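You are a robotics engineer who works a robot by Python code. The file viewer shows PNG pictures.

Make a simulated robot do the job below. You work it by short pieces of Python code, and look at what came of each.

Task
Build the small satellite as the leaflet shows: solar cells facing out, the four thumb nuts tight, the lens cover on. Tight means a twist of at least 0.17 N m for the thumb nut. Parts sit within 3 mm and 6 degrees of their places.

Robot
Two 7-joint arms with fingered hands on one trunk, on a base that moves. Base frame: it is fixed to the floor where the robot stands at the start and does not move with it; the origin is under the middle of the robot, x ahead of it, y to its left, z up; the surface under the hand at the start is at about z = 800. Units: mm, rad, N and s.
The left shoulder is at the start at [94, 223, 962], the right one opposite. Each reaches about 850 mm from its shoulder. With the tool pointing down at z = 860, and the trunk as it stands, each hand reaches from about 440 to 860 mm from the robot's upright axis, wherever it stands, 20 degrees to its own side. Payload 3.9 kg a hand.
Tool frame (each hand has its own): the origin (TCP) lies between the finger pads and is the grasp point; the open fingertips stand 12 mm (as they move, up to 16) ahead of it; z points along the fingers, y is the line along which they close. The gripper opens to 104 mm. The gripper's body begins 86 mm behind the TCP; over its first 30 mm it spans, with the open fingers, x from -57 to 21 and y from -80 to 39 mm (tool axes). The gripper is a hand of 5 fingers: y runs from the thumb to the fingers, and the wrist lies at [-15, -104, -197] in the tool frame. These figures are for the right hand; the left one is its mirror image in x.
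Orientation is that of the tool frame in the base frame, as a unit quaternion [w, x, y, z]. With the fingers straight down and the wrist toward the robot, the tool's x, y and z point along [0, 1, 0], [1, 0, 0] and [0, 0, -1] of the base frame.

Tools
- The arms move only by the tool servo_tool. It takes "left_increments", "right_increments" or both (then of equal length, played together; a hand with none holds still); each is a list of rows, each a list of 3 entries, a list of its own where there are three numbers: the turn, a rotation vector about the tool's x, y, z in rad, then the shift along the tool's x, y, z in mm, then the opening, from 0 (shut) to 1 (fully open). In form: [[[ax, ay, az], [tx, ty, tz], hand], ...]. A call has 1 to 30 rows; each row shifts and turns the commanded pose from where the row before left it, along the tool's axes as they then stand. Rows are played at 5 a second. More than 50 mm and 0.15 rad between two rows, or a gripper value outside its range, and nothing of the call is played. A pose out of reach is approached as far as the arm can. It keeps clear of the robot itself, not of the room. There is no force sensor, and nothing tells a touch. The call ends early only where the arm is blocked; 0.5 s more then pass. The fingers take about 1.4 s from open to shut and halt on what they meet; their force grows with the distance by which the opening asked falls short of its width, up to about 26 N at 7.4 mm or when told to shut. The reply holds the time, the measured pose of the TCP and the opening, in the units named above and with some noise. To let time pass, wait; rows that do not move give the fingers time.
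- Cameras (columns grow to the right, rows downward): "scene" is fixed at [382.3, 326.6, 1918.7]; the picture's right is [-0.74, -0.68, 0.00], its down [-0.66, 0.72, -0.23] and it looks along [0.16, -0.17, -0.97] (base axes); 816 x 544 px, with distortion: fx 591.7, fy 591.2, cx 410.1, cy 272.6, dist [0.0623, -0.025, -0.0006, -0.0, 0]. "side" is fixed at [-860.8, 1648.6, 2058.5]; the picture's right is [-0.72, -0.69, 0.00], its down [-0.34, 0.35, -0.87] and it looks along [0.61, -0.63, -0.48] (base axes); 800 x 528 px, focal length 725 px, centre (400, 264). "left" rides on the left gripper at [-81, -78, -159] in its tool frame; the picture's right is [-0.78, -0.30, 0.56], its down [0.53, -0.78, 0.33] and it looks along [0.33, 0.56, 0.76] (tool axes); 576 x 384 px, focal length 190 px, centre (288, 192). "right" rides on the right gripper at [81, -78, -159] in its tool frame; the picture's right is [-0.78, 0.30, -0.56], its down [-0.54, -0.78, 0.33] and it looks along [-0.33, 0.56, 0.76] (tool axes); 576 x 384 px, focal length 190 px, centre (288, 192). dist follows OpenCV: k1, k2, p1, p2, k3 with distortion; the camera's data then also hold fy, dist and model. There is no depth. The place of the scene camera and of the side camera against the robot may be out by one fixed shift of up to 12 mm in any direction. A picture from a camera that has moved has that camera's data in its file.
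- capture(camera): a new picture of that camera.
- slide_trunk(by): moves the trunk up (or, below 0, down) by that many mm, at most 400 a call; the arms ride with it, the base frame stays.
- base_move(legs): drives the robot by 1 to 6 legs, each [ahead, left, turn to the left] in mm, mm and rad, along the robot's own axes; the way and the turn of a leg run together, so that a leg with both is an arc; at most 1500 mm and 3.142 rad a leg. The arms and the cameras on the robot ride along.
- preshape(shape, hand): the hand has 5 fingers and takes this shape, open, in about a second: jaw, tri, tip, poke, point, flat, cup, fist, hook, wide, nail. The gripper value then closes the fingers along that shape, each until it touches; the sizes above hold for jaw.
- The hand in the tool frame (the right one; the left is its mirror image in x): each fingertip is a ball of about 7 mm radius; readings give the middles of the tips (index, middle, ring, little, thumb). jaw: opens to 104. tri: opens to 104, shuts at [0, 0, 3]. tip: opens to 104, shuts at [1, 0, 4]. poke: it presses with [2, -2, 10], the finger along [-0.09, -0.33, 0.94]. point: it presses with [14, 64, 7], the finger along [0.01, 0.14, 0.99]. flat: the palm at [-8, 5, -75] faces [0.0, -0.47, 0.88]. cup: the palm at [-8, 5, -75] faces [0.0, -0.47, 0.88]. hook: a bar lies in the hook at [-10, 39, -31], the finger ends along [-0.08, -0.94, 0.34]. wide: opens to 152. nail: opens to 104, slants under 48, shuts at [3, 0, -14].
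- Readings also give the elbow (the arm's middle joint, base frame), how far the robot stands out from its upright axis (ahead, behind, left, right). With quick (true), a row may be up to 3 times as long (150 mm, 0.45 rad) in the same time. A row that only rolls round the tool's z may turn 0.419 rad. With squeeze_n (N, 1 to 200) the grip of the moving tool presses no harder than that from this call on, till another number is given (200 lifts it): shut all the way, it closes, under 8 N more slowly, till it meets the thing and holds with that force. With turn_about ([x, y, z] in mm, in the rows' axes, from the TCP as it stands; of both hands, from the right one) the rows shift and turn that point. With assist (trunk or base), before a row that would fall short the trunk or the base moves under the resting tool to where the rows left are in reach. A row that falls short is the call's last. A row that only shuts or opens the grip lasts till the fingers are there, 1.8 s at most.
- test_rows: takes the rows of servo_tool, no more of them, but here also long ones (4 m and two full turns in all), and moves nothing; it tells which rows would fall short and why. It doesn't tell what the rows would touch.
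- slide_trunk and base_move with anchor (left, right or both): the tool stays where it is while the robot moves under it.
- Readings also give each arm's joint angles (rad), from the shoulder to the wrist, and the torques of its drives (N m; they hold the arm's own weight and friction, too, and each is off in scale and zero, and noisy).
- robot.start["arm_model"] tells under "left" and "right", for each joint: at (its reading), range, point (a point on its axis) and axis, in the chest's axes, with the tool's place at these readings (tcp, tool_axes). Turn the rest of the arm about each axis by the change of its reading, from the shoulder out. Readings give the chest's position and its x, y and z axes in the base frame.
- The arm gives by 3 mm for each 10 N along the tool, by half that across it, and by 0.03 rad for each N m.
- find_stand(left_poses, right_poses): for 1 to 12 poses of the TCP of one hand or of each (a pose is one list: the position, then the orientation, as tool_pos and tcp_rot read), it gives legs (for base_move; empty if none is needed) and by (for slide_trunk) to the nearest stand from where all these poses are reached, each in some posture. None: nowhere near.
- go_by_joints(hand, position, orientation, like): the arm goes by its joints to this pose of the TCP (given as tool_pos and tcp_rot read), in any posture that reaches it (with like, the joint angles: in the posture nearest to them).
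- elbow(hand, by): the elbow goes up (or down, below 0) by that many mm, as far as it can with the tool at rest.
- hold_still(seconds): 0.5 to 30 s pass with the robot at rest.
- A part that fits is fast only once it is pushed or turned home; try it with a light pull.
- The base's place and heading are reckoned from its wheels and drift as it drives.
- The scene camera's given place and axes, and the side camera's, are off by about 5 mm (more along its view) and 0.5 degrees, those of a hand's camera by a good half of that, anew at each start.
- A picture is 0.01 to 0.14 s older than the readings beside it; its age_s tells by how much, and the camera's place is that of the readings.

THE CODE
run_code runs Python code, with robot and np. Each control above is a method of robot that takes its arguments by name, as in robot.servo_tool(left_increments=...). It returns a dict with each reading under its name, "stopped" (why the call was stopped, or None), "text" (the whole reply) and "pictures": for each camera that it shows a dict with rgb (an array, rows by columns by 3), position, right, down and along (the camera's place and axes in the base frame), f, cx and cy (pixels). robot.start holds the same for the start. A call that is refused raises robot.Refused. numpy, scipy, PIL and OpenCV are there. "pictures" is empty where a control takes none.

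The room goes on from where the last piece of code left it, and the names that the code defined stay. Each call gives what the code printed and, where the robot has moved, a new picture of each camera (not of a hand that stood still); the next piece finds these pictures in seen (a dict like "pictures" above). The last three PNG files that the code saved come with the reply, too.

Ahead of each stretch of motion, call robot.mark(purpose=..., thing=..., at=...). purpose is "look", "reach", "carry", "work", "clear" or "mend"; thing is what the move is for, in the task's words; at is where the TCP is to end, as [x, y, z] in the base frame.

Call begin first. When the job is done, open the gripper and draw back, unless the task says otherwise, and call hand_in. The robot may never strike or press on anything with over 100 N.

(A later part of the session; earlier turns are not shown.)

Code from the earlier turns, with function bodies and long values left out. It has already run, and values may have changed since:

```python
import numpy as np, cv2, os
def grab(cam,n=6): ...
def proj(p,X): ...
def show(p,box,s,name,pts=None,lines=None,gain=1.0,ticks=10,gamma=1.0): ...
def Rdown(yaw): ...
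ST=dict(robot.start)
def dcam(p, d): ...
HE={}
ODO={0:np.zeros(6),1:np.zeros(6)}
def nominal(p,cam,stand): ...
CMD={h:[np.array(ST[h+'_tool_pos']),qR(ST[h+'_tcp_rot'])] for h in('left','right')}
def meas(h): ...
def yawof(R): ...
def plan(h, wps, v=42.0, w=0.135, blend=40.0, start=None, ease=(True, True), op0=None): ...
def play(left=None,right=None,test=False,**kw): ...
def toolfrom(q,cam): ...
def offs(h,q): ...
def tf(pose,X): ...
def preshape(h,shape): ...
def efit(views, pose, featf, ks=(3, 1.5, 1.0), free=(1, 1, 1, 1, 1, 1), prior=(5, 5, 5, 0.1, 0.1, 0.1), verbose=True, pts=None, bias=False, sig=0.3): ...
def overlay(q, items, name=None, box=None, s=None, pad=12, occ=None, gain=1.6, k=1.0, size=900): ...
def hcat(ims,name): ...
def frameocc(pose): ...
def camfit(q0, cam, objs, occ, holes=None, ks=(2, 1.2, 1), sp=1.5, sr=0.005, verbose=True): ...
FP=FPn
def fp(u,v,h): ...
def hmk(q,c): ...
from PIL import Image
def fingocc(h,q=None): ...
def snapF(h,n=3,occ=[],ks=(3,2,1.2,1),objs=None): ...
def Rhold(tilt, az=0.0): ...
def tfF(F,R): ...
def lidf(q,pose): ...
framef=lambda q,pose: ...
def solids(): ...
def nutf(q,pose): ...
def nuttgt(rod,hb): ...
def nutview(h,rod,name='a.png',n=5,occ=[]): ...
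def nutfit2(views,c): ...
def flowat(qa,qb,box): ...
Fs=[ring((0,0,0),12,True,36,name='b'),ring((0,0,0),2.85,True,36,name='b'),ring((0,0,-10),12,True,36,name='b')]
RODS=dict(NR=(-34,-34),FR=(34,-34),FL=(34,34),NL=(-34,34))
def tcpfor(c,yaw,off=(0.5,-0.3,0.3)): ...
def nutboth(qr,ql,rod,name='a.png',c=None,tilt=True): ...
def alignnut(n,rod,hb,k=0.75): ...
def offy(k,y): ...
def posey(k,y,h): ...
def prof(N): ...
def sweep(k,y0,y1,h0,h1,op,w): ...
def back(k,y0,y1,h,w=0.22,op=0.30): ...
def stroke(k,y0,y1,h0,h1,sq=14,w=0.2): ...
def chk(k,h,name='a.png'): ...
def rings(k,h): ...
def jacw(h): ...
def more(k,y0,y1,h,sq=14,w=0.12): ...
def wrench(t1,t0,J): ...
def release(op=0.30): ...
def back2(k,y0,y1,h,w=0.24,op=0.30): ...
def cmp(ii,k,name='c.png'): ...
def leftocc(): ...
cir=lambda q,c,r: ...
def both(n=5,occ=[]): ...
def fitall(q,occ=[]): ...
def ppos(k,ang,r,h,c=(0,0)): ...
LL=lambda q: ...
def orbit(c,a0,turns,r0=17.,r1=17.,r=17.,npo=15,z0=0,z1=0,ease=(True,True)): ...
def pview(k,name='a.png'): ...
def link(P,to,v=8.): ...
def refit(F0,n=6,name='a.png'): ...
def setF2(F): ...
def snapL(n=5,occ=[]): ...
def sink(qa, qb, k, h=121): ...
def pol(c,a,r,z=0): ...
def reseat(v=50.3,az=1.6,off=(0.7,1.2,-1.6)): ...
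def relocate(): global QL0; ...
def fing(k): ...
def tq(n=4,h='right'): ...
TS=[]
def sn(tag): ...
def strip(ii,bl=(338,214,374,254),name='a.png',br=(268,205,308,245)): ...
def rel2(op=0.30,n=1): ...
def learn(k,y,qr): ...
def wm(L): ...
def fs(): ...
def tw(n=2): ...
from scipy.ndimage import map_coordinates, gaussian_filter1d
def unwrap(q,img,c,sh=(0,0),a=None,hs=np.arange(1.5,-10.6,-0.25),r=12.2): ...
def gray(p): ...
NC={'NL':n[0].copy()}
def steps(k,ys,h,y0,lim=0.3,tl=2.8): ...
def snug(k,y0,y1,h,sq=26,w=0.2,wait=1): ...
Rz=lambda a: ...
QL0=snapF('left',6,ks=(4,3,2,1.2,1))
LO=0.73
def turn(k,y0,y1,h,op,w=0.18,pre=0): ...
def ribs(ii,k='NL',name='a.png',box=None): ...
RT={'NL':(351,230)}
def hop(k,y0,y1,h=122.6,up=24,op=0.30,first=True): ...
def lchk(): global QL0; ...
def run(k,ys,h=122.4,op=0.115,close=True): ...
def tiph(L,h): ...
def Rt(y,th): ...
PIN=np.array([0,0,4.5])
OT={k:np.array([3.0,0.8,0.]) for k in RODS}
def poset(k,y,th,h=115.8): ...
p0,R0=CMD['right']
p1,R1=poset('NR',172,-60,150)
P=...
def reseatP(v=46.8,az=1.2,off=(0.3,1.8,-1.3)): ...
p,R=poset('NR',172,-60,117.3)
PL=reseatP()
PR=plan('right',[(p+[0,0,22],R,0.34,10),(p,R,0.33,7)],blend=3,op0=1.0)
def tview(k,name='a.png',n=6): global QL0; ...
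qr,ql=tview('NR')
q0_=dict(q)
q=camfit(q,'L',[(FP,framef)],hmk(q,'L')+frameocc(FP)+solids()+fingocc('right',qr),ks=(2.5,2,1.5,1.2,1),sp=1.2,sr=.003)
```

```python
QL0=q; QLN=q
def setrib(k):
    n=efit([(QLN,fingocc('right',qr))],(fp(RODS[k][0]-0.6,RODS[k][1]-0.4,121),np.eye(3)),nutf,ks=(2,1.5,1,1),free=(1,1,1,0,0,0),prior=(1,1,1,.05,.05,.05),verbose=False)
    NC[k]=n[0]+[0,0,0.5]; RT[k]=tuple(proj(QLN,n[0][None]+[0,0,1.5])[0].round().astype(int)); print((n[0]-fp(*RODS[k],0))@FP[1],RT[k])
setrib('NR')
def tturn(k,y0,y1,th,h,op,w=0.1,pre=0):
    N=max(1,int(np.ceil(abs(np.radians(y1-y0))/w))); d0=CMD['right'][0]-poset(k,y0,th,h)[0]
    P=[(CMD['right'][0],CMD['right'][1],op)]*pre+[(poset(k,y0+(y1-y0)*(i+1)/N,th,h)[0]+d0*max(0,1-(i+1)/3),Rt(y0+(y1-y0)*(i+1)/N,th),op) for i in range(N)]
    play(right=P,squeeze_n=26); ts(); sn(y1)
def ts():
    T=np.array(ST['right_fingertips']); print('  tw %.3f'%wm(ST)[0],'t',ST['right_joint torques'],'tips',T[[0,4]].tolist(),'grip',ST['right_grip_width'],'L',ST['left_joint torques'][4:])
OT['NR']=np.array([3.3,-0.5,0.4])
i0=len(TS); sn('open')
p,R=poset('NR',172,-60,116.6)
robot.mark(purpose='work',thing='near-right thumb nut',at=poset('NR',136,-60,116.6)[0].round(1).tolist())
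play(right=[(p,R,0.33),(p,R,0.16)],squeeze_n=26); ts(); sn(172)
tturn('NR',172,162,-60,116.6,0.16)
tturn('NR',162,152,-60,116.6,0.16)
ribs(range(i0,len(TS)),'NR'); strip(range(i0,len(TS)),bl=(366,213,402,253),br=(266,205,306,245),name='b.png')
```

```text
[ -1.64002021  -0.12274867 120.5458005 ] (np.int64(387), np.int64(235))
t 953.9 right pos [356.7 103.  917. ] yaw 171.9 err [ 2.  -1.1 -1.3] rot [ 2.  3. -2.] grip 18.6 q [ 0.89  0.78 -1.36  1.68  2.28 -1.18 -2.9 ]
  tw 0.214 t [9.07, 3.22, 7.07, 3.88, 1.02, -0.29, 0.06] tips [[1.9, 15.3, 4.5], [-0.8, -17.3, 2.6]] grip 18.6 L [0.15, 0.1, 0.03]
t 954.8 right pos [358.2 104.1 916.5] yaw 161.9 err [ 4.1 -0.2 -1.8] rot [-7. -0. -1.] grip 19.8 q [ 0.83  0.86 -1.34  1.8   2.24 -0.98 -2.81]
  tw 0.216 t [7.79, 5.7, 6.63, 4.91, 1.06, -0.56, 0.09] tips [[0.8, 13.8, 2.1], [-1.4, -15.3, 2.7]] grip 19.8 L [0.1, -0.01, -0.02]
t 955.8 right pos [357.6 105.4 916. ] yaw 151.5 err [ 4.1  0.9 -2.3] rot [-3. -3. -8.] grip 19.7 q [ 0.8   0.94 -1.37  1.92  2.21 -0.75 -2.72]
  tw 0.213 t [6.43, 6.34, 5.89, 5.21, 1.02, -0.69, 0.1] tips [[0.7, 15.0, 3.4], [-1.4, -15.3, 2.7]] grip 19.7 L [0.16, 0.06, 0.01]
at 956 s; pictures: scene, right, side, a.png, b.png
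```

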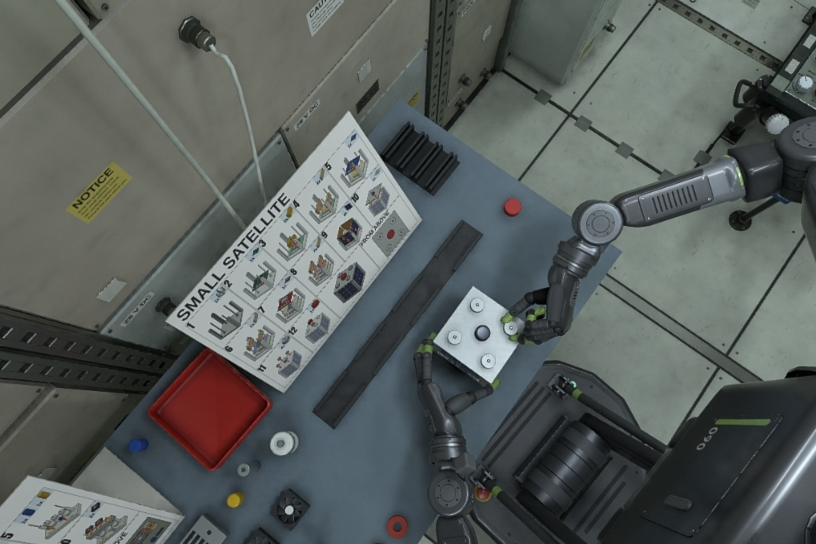

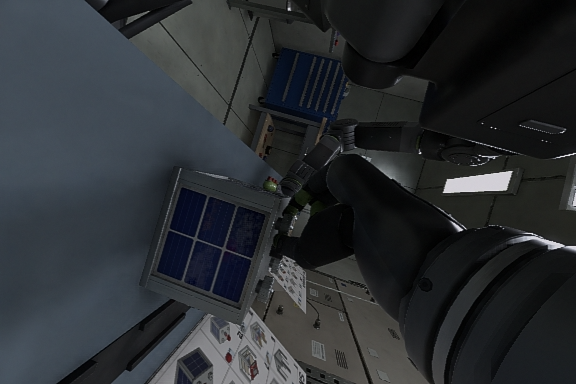

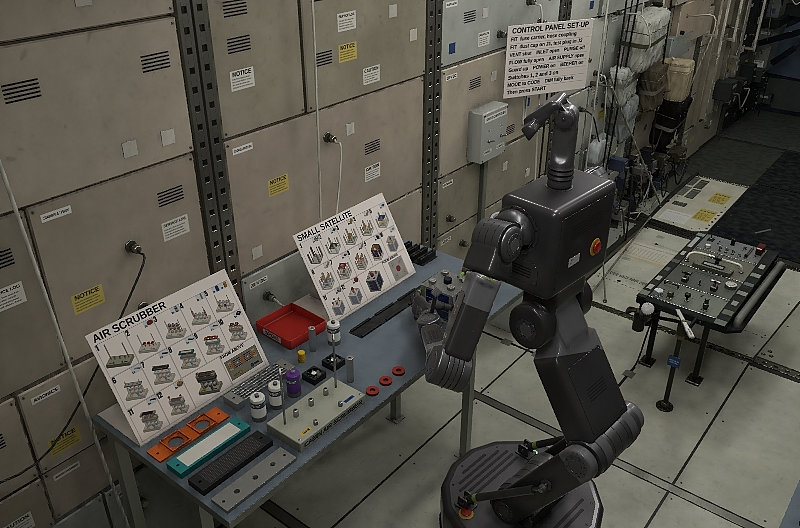

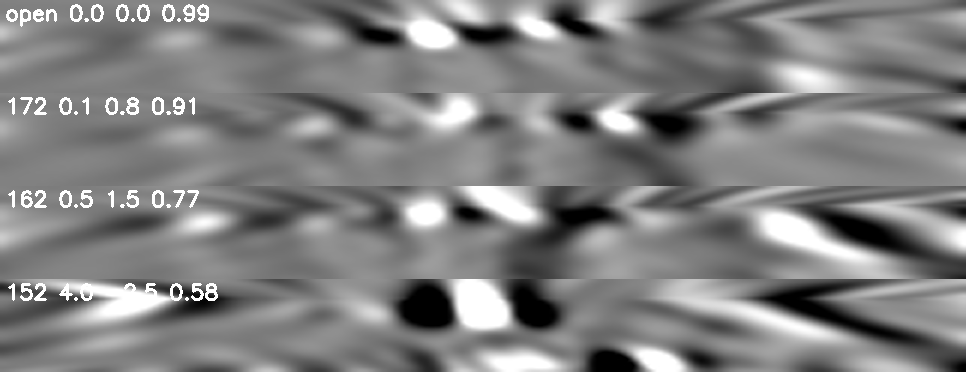

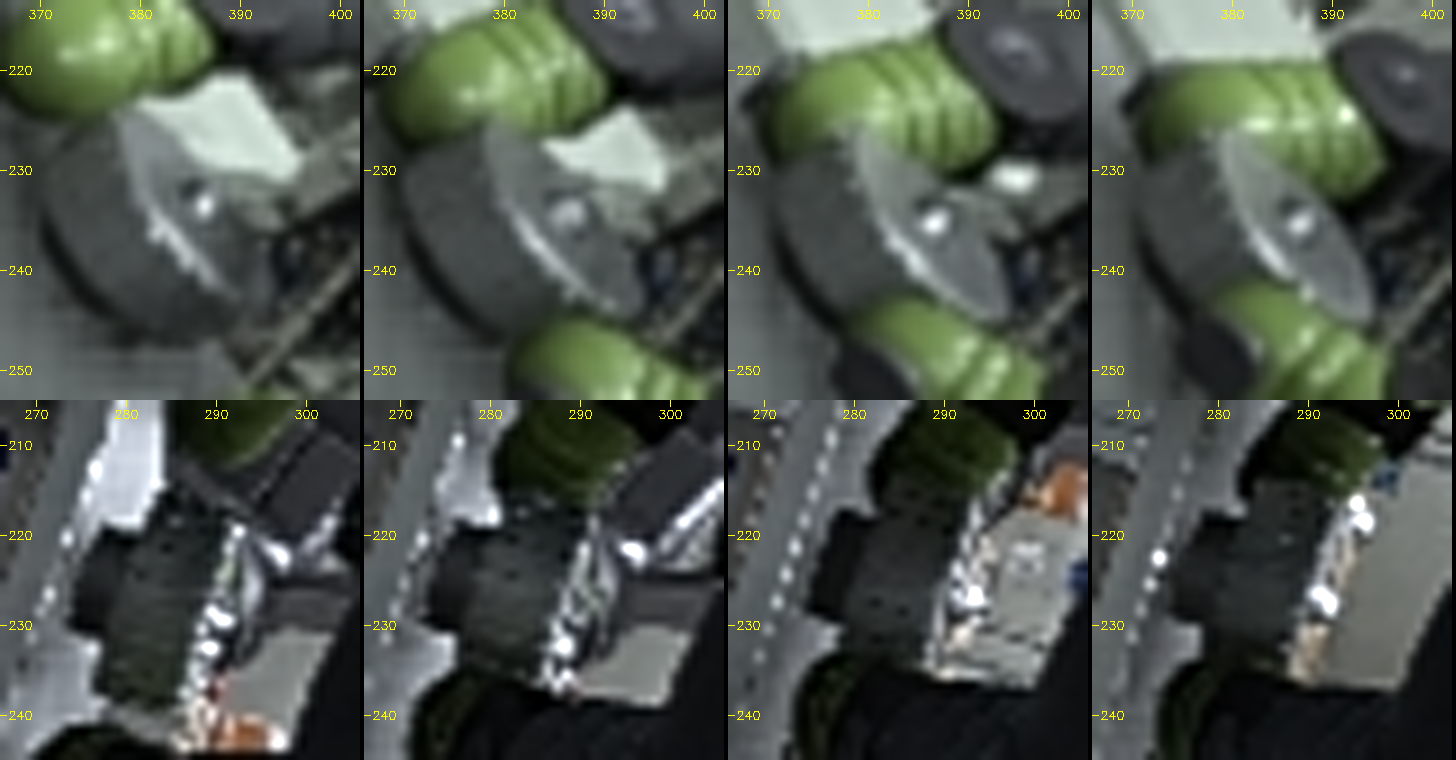

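```python
def side(k,n=24):
    qr=snapF('right',n,leftocc(),ks=(3,2,1.2,1)); ql=snapL(n,fingocc('right',qr)); out=[]
    for q in(qr,ql):
        m=efit([(q,fingocc('right',qr))],(fp(RODS[k][0]-0.6,RODS[k][1]-0.4,121),np.eye(3)),nutf,ks=(2,1.5,1),free=(1,1,1,0,0,0),prior=(.7,.7,.7,.05,.05,.05),verbose=False)
        U,a0=unwrap(q,gray(q),m[0],hs=np.arange(2,-12,-0.25),r=12.); out.append((U,a0,m[0]))
    return out,qr,ql
def sideim(S,name='a.png'):
    rows=[]
    for tag,o in S:
        ims=[]
        for U,a0,m in o:
            Hh=U-gaussian_filter1d(U,7,axis=1); im=np.clip(128+Hh*30,0,255).astype(np.uint8); im=cv2.resize(im,None,fx=5,fy=3,interpolation=cv2.INTER_CUBIC); cv2.putText(im,'%s a0 %.1f'%(tag,a0),(5,20),0,0.7,255,2); ims.append(im)
        rows.append(np.hstack(ims))
    Image.fromarray(np.vstack(rows)).save(name)
o,qr,ql=side('NR'); S=[(152,o)]; sideim(S); print([((x[2]-fp(*RODS['NR'],0))@FP[1]).round(1) for x in o])
hcat([show(qr,(268,208,304,244),16,None,gain=4),show(ql,(366,216,402,252),16,None,gain=2)],'b.png')
```

```text
camfit R edges 206 0.17 holes 0 moved [ 0.1  -1.29  1.26]
right seen [358.3 103.6 918.1] yaw 151.23 minus cmd [ 4.8 -1.  -0.1] [ -6.3  -1.  -13.5]
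camfit L edges 122 0.1 holes 0 moved [0.83 0.64 1.5 ]
left seen [382.7 193.4 869.3] yaw 7.28 minus cmd [-0.5  2.8 -1.1] [-6.9  1.5 -1.9]
[array([ -0.7,  -0.4, 121.2]), array([ -0.8,  -0.5, 121.5])]
at 956 s; pictures: a.png, b.png
```

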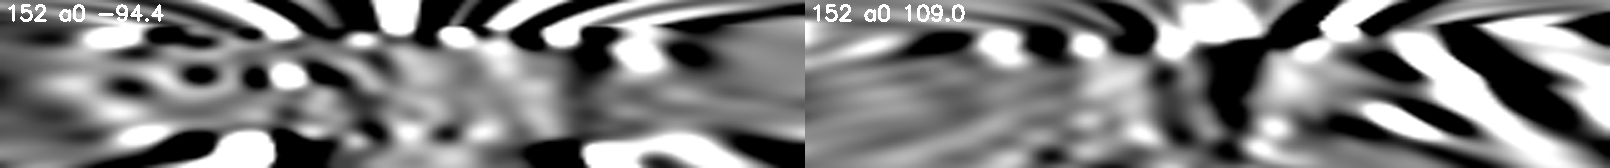

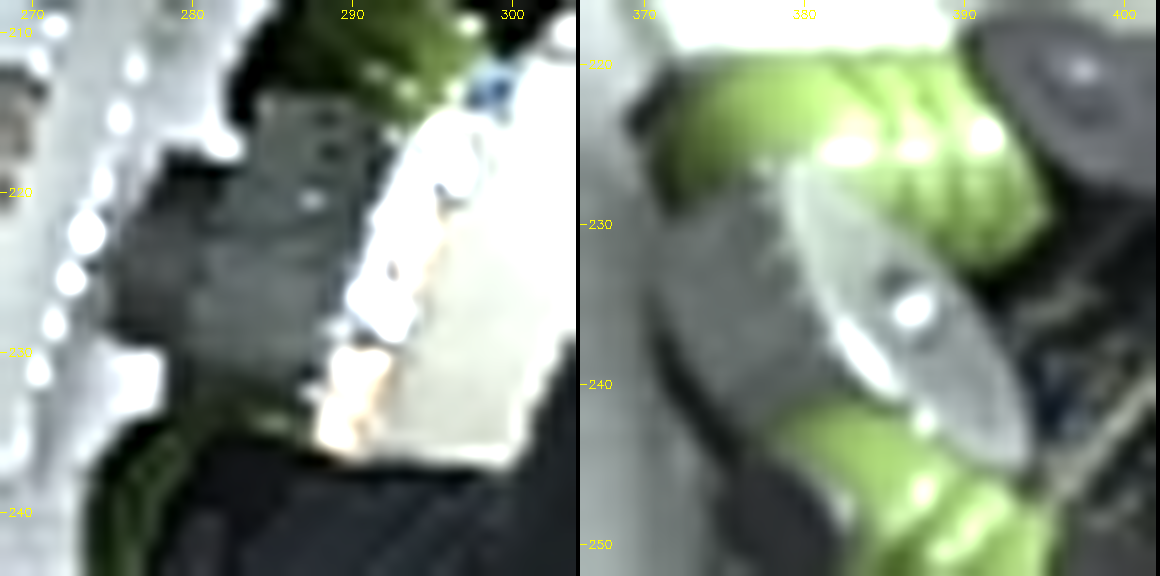

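```python
import io,contextlib
def ribs2(ii,k,name='a.png',gain=14,h=121.3):
    ims=[]; c=fp(RODS[k][0]-0.7,RODS[k][1]-0.4,h); u=proj(QLN,c[None]-[0,0,5])[0].astype(int)
    for i in ii:
        qq={a:b for a,b in QLN.items() if a!='spl'}; qq['f32']=TS[i][2]['f32']; qq['rgb']=TS[i][2]['rgb']
        with contextlib.redirect_stdout(io.StringIO()):
            q2=camfit(qq,'L',[(FP,framef)],hmk(qq,'L')+frameocc(FP)+solids()+[('cap',c-[0,0,4],c+[0,0,10],30)],ks=(2.5,1.5,1.2,1),sp=0.7,sr=.003)
        U,a0=unwrap(q2,gray(qq),c,hs=np.arange(1.5,-6.1,-0.25),r=12.); Hh=U-gaussian_filter1d(U,7,axis=1)
        im=np.clip(128+Hh*gain,0,255).astype(np.uint8); im=cv2.resize(im,None,fx=6,fy=3,interpolation=cv2.INTER_CUBIC); cv2.putText(im,'%s %s'%(TS[i][0],proj(q2,c[None])[0].round(1)),(5,85),0,0.6,255,2); ims.append(im)
    Image.fromarray(np.vstack(ims)).save(name)
ribs2(range(i0,len(TS)),'NR')
```

```text
at 956 s; pictures: a.png
```

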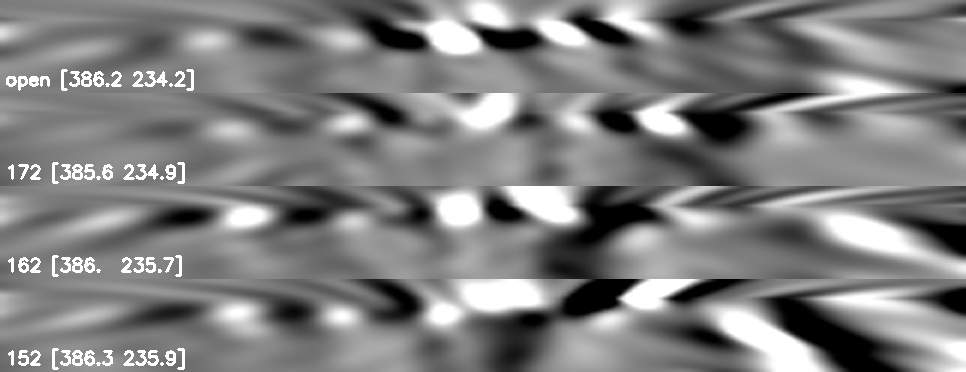

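```python
OT['NR']=np.array([3.9,-0.6,0.0])
tturn('NR',152,135,-60,116.4,0.11,w=0.149,pre=1)
ribs2(range(i0,len(TS)),'NR'); strip(range(len(TS)-2,len(TS)),bl=(366,213,402,253),br=(266,205,306,245),name='b.png')
```

```text
t 956.9 right pos [354.  103.4 917. ] yaw 134.9 err [ 1.9 -1.9 -1.4] rot [-1.  2. -1.] grip 15.3 q [ 0.76  1.02 -1.46  2.1   2.   -0.35 -2.45]
  tw 0.200 t [6.19, 3.61, 6.36, 7.03, 0.58, 0.03, 0.03] tips [[0.5, 11.5, 2.7], [-2.0, -16.4, 3.8]] grip 15.3 L [0.18, -0.06, 0.06]
at 957 s; pictures: scene, right, side, a.png, b.png
```

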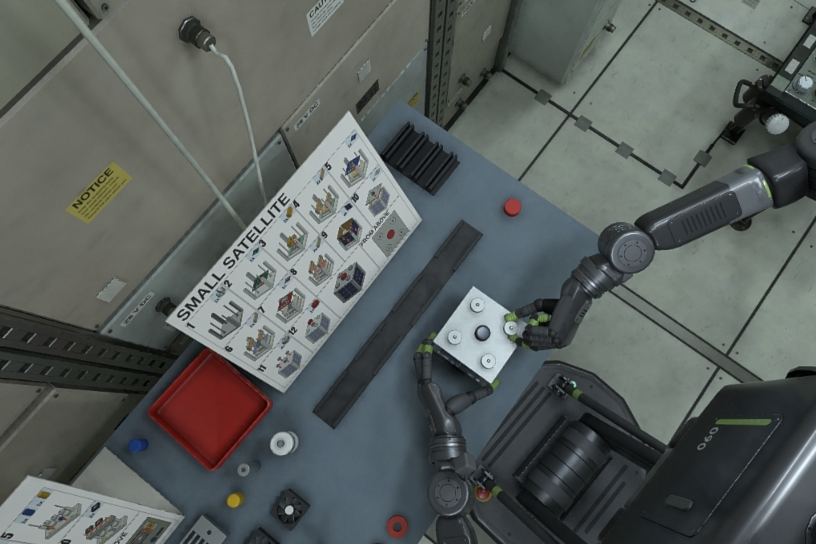

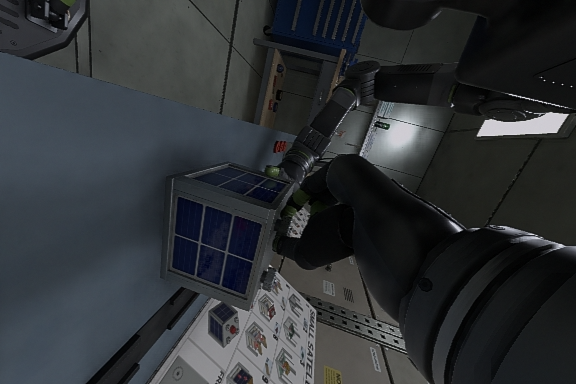

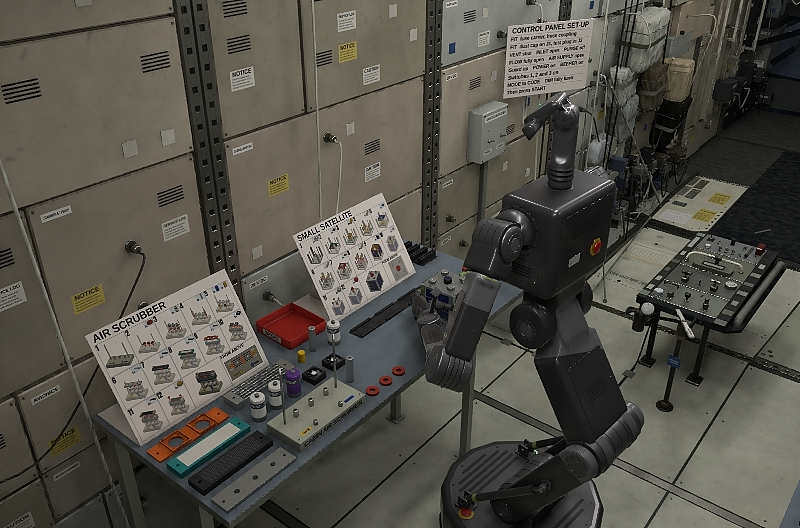

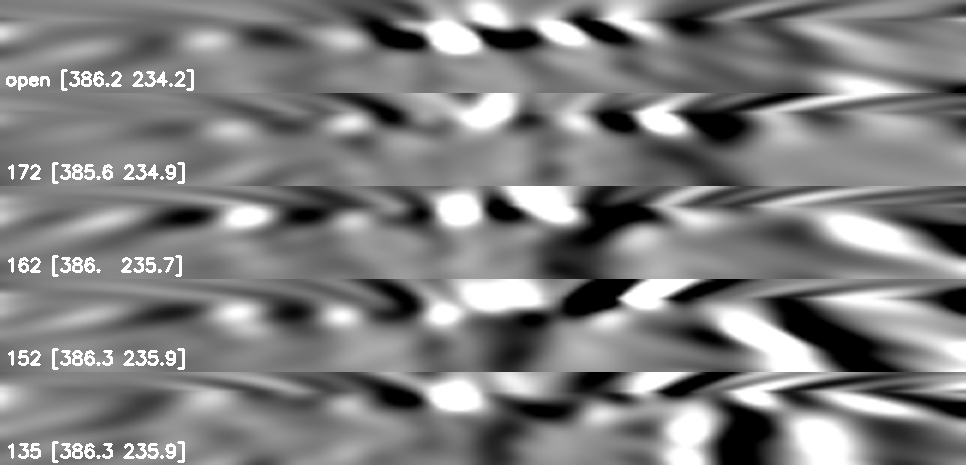

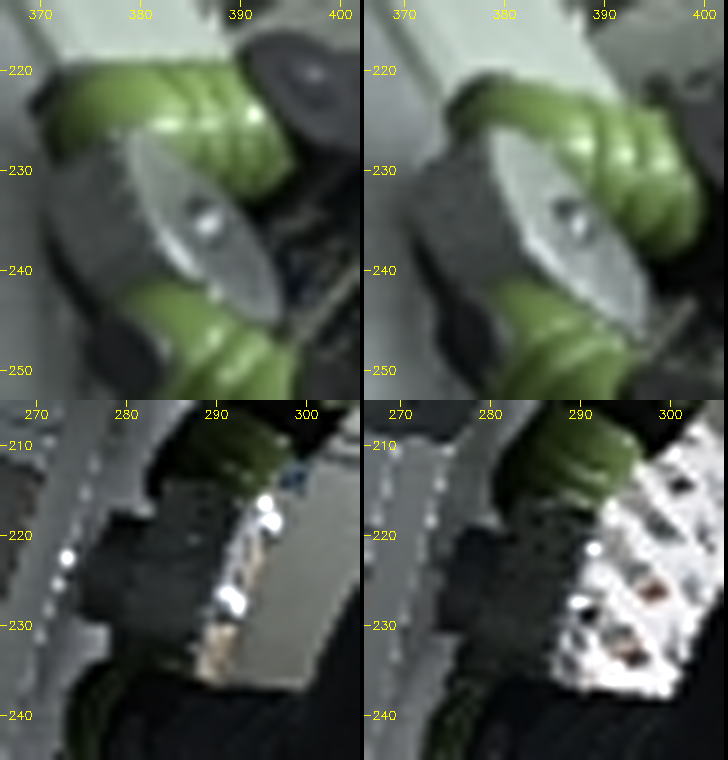

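```python
def sn(tag,n=12):
    qr=grab('right',4); ql=grab('left',n); TS.append((tag,qr,ql,dict(ST)))
x=play(right=[(*poset('NR',y,-60,116.4),0.11) for y in(130,126)],test=True)
if 'every row is in reach' in x:
    tturn('NR',135,126,-60,116.4,0.11,w=0.1)
    ribs2(range(i0+2,len(TS)),'NR'); strip(range(len(TS)-2,len(TS)),bl=(366,213,402,253),br=(266,205,306,245),name='b.png')
```

```text
2 rows; every row is in reach
right fingertips at the last pose, as now bent (base frame): [[348.0, 115.0, 915.0], [317.0, 77.0, 953.0], [320.0, 77.0, 971.0], [322.0, 77.0, 985.0], [366.0, 94.0, 917.0]]
t 958.1 right pos [353.1 104.5 916.5] yaw 125.7 err [ 1.5 -1.3 -1.9] rot [-1. -1. -4.] grip 14.3 q [ 1.15  0.99 -1.99  2.18  2.04  0.08 -2.37]
  tw 0.204 t [6.93, 1.72, 6.7, 5.05, 0.06, 0.26, 0.1] tips [[2.1, 10.8, 2.7], [-1.6, -14.9, 3.1]] grip 14.3 L [0.21, -0.2, 0.13]
at 958 s; pictures: scene, right, side, a.png, b.png
```

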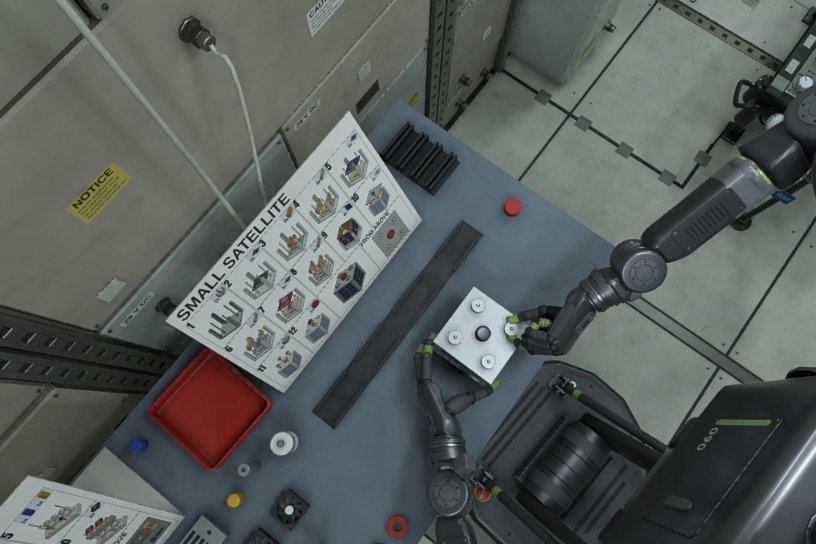

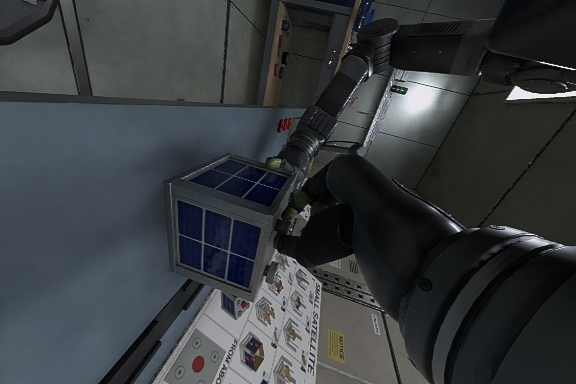

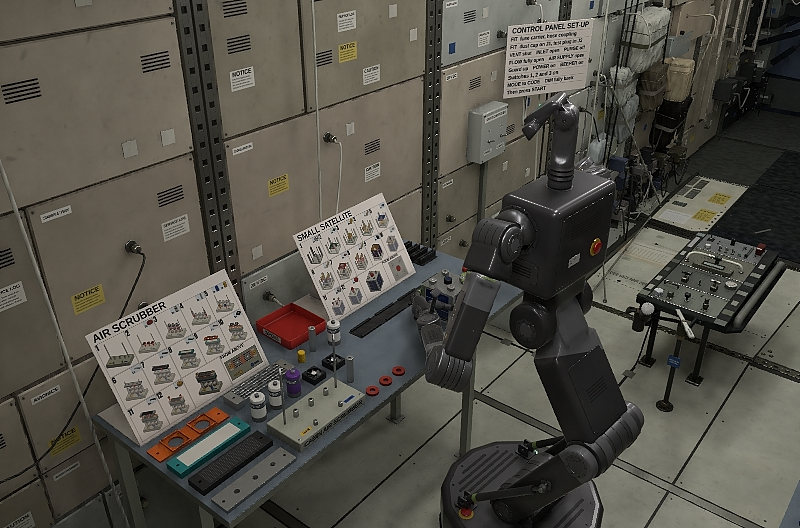

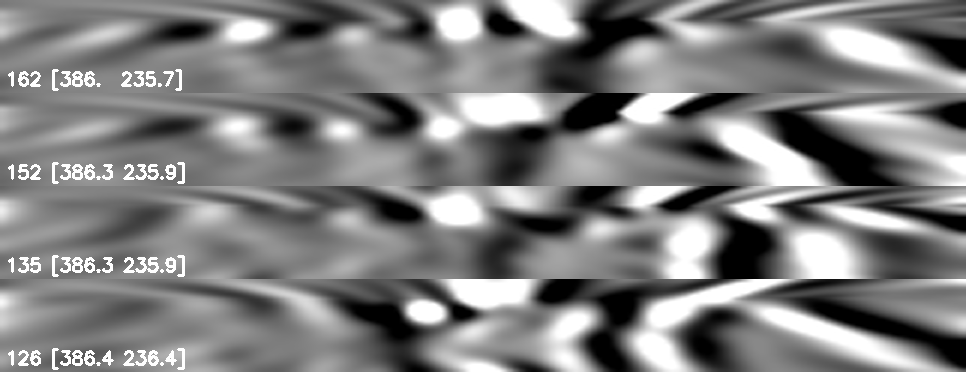

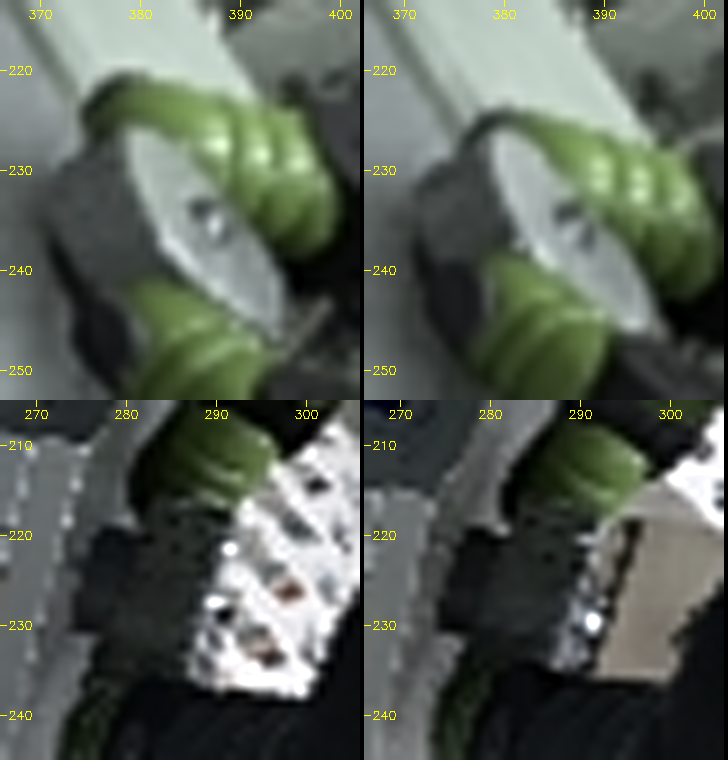

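```python
def scenefit():
    qs=dcam(grab('scene',6),HE['S']); F=efit([(qs,frameocc(FP))],FP,framef,ks=(4,3,2,1.5,1),free=(1,1,0,0,0,1),prior=(5,5,3,.1,.1,.1)); return F
F0=scenefit(); setF2((F0[0]+[0.08,0.2,0],F0[1]))
OT['NR']=fp(*RODS['NR'],116.4)-Rt(126,-60)@PIN-CMD['right'][0]; print(OT['NR'])
x=play(right=[(*poset('NR',y,-60,116.4),0.11) for y in(119,112)],test=True)
if 'every row is in reach' in x:
    pl,Rl=CMD['left']; pr,Rr=CMD['right']
    play(left=[(pl,Rl,0.9)],squeeze_n=26); print(ST['left_grip_width']); F1=scenefit(); sn('Lopen'); ts()
    play(right=[(*poset('NR',y,-60,116.4),0.11) for y in(119.3,112.5)],squeeze_n=26); ts(); sn(112)
    F2=scenefit()
```

```text
p [387.58 144.29 799.81] yaw 5.21 pitch 0.00 roll 0.00 n,med [(240, 0.06)] sd [0.06 0.05 0.  ] [0.   0.   0.08] 
[ 2.12854243 -0.53051916  0.02222222]
2 rows; every row is in reach
right fingertips at the last pose, as now bent (base frame): [[351.0, 117.0, 914.0], [311.0, 87.0, 953.0], [314.0, 86.0, 971.0], [316.0, 86.0, 984.0], [362.0, 93.0, 917.0]]
t 960.2 left pos [382.6 189.2 867.2] yaw 7.2 err [-0.6 -1.4 -3.2] rot [-2.  0. -3.] grip 139.1 q [-0.12  0.64 -0.67  1.86  2.18 -0.05 -0.38]
139.1
p [387.44 144.43 799.81] yaw 5.09 pitch 0.00 roll 0.00 n,med [(237, 0.05)] sd [0.06 0.05 0.  ] [0.   0.   0.08] 
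  tw 0.257 t [7.01, 2.77, 6.55, 5.27, -0.14, 0.3, 0.02] tips [[0.7, 12.2, 3.0], [-2.3, -14.2, 3.0]] grip 12.6 L [-0.02, -0.17, -0.14]
t 961.3 right pos [353.8 106.  916.6] yaw 112.6 err [ 2.6 -0.6 -1.8] rot [-2.  1.  1.] grip 14.5 q [ 1.3   0.86 -2.26  2.28  2.33  0.54 -2.54]
  tw 0.230 t [7.91, 2.14, 6.43, 5.04, -0.73, 0.39, 0.0] tips [[1.2, 11.0, 2.1], [-3.7, -16.1, 3.2]] grip 14.5 L [-0.02, -0.19, -0.13]
p [387.42 144.54 799.81] yaw 4.94 pitch 0.00 roll 0.00 n,med [(226, 0.05)] sd [0.06 0.05 0.  ] [0.   0.   0.08]
at 961 s; pictures: scene, right, left, side
```

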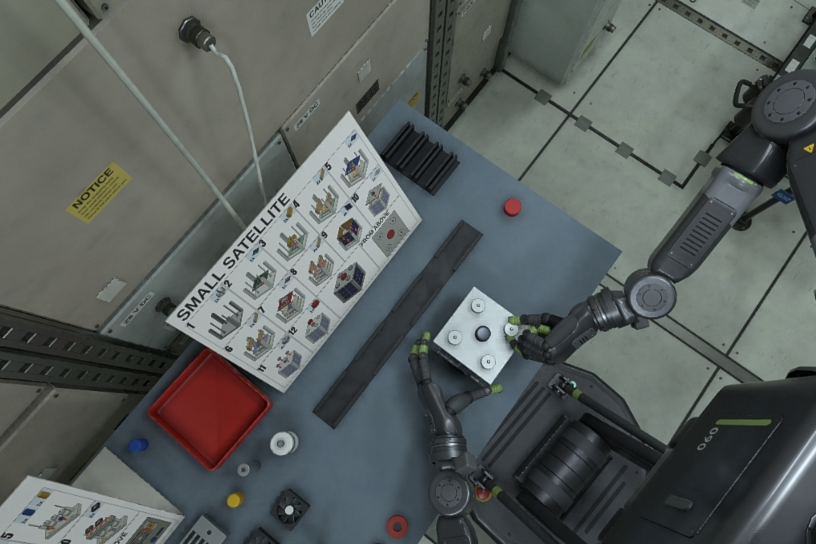

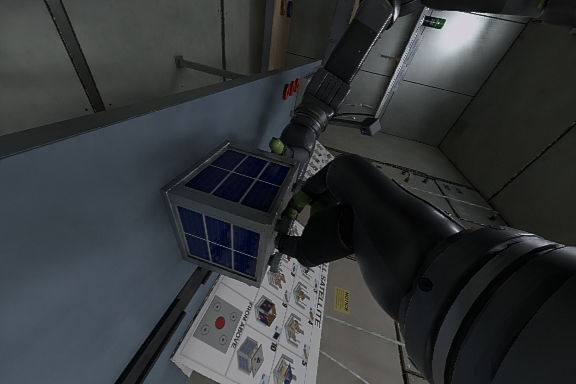

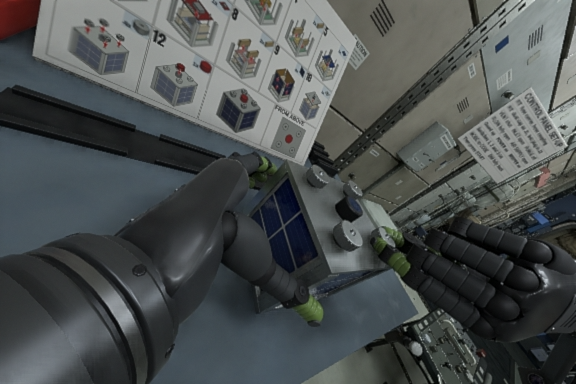

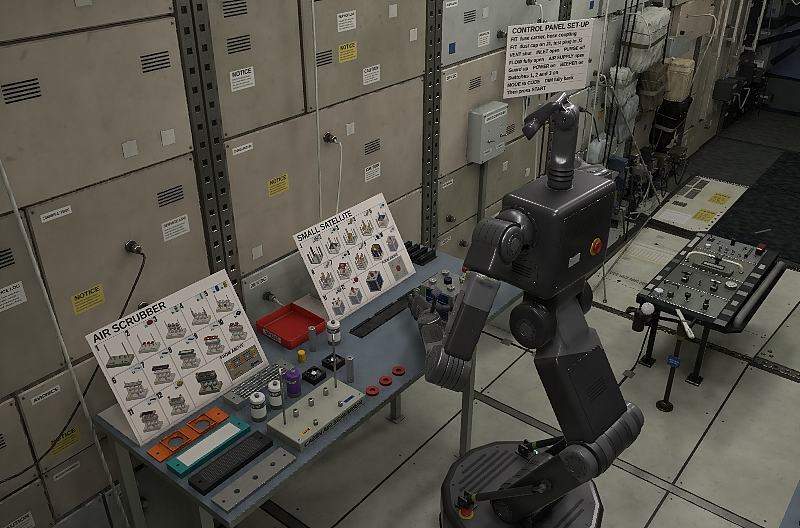

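```python
strip(range(len(TS)-3,len(TS)),bl=(366,213,402,253),br=(266,205,306,245),name='b.png')
ql=grab('left',20); qr=grab('right',20); qs=grab('scene',20)
hcat([show(ql,(360,210,420,270),10,None,gain=1.8),show(qr,(258,195,318,255),10,None,gain=3.5),show(qs,(490,305,550,365),10,None,gain=1.2)],'a.png')
```

```text
at 961 s; pictures: b.png, a.png
```

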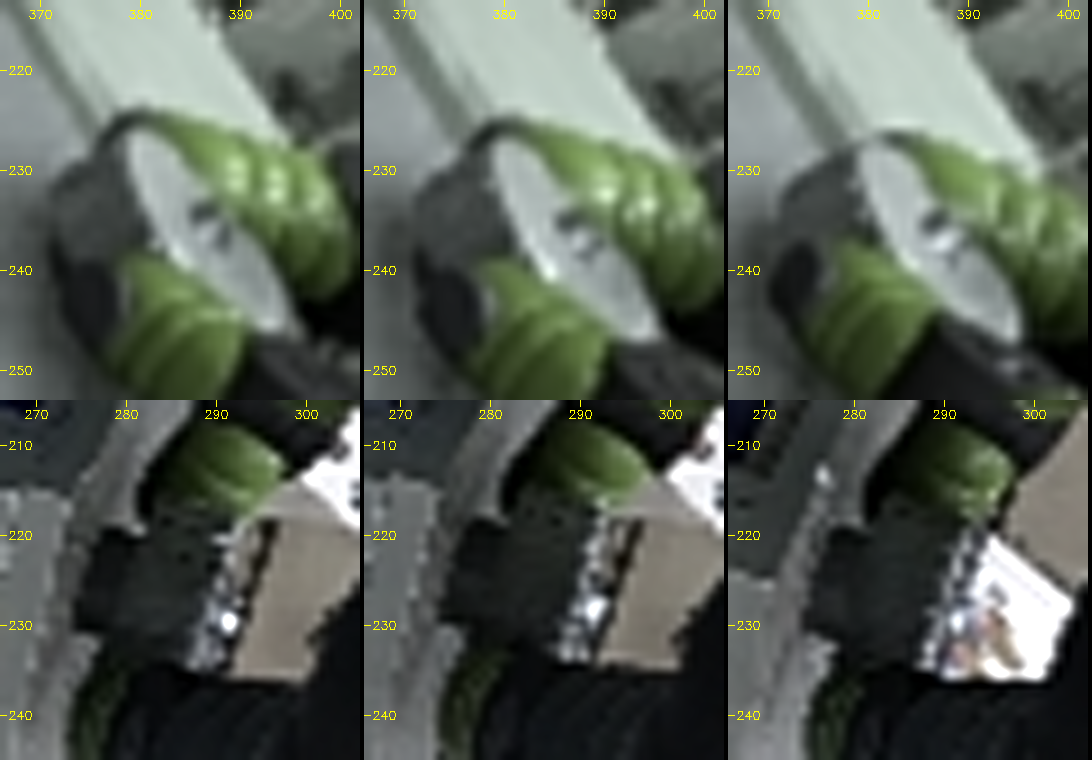

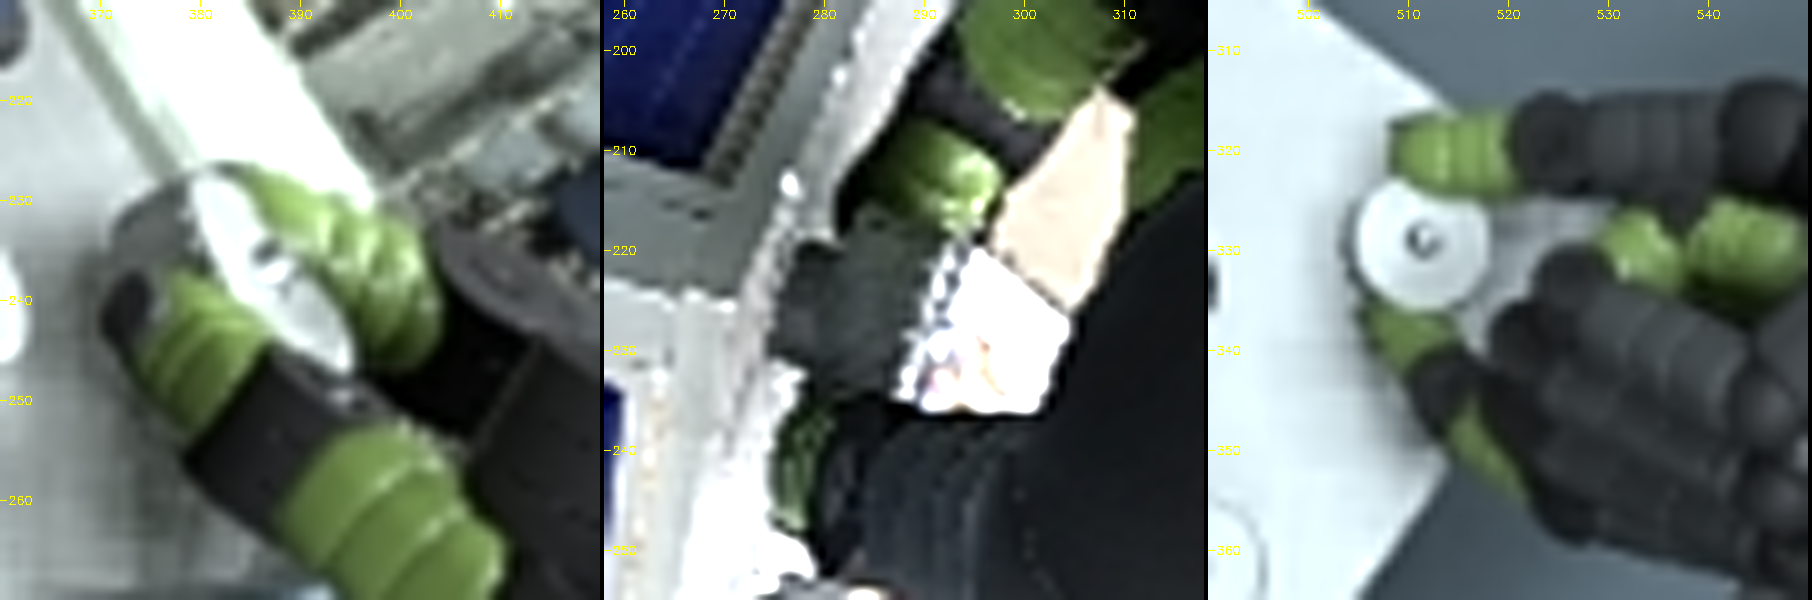

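```python
setF2((F2[0]+[0.08,0.2,0],F2[1])); OT['NR']=np.array([3.0,-0.4,0.2])
def tback(k,y0,y1,th,h,op=0.31,w=0.145):
    N=int(np.ceil(abs(np.radians(y1-y0))/w+1.5)); d0=CMD['right'][0]-poset(k,y0,th,h)[0]
    return [(CMD['right'][0],CMD['right'][1],op)]+[(poset(k,y0+f*(y1-y0),th,h)[0]+d0*max(0,1-3*f),Rt(y0+f*(y1-y0),th),op) for f in prof(N)]
P=tback('NR',112.5,174,-60,116.6); x=play(right=P,test=True)
if 'every row is in reach' in x:
    play(right=P,squeeze_n=26); ts()
    q=nominal(grab('left',8),'L',max(ODO)); q['st']=dict(ST)
    F0=scenefit(); setF2((F0[0]+[0.08,0.2,0],F0[1]))
    QL0=QLN=snapF('left',8,ks=(2.5,2,1.5,1.2,1))
    qr,ql=tview('NR'); i0=len(TS); sn('open')
```

```text
10 rows; every row is in reach
right fingertips at the last pose, as now bent (base frame): [[344.0, 106.0, 915.0], [352.0, 58.0, 953.0], [354.0, 60.0, 971.0], [355.0, 62.0, 984.0], [371.0, 107.0, 919.0]]
t 965.2 right pos [355.1 105.2 916.4] yaw 173.7 err [ 2.   0.7 -2.1] rot [-2. -7. -5.] grip 32.4 q [ 0.9   0.78 -1.36  1.68  2.27 -1.21 -2.9 ]
  tw 0.277 t [9.87, 4.79, 7.67, 3.92, 1.07, 0.0, 0.08] tips [[0.0, 22.8, 4.2], [-0.4, -24.7, 3.2]] grip 32.4 L [-0.01, -0.22, -0.13]
p [387.3  144.33 799.81] yaw 4.97 pitch 0.00 roll 0.00 n,med [(252, 0.06)] sd [0.06 0.06 0.  ] [0.   0.   0.08] 
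camfit L edges 136 0.13 holes 0 moved [0.47 3.81 1.8 ]
left seen [383.1 193.5 869.3] yaw 7.16 minus cmd [-0.1  2.9 -1.1] [-3.4  6.  -3.9]
camfit R edges 189 0.21 holes 0 moved [ 0.7  -1.94  2.38]
right seen [355.7 102.9 918.7] yaw 173.48 minus cmd [ 2.5 -1.6  0.3] [-6.7 -6.7 -9.1]
camfit L edges 133 0.1 holes 0 moved [0.27 0.6  0.45]
left seen [383.  193.9 869.6] yaw 7.06 minus cmd [-0.2  3.3 -0.8] [-3.4  7.5 -5.6]
tips rel nut [[-22.2, 3.8, 116.6], [24.2, -6.3, 117.8]] nut in tool [0.5 0.3 5.3]
at 965 s; pictures: scene, right, side, a.png
```

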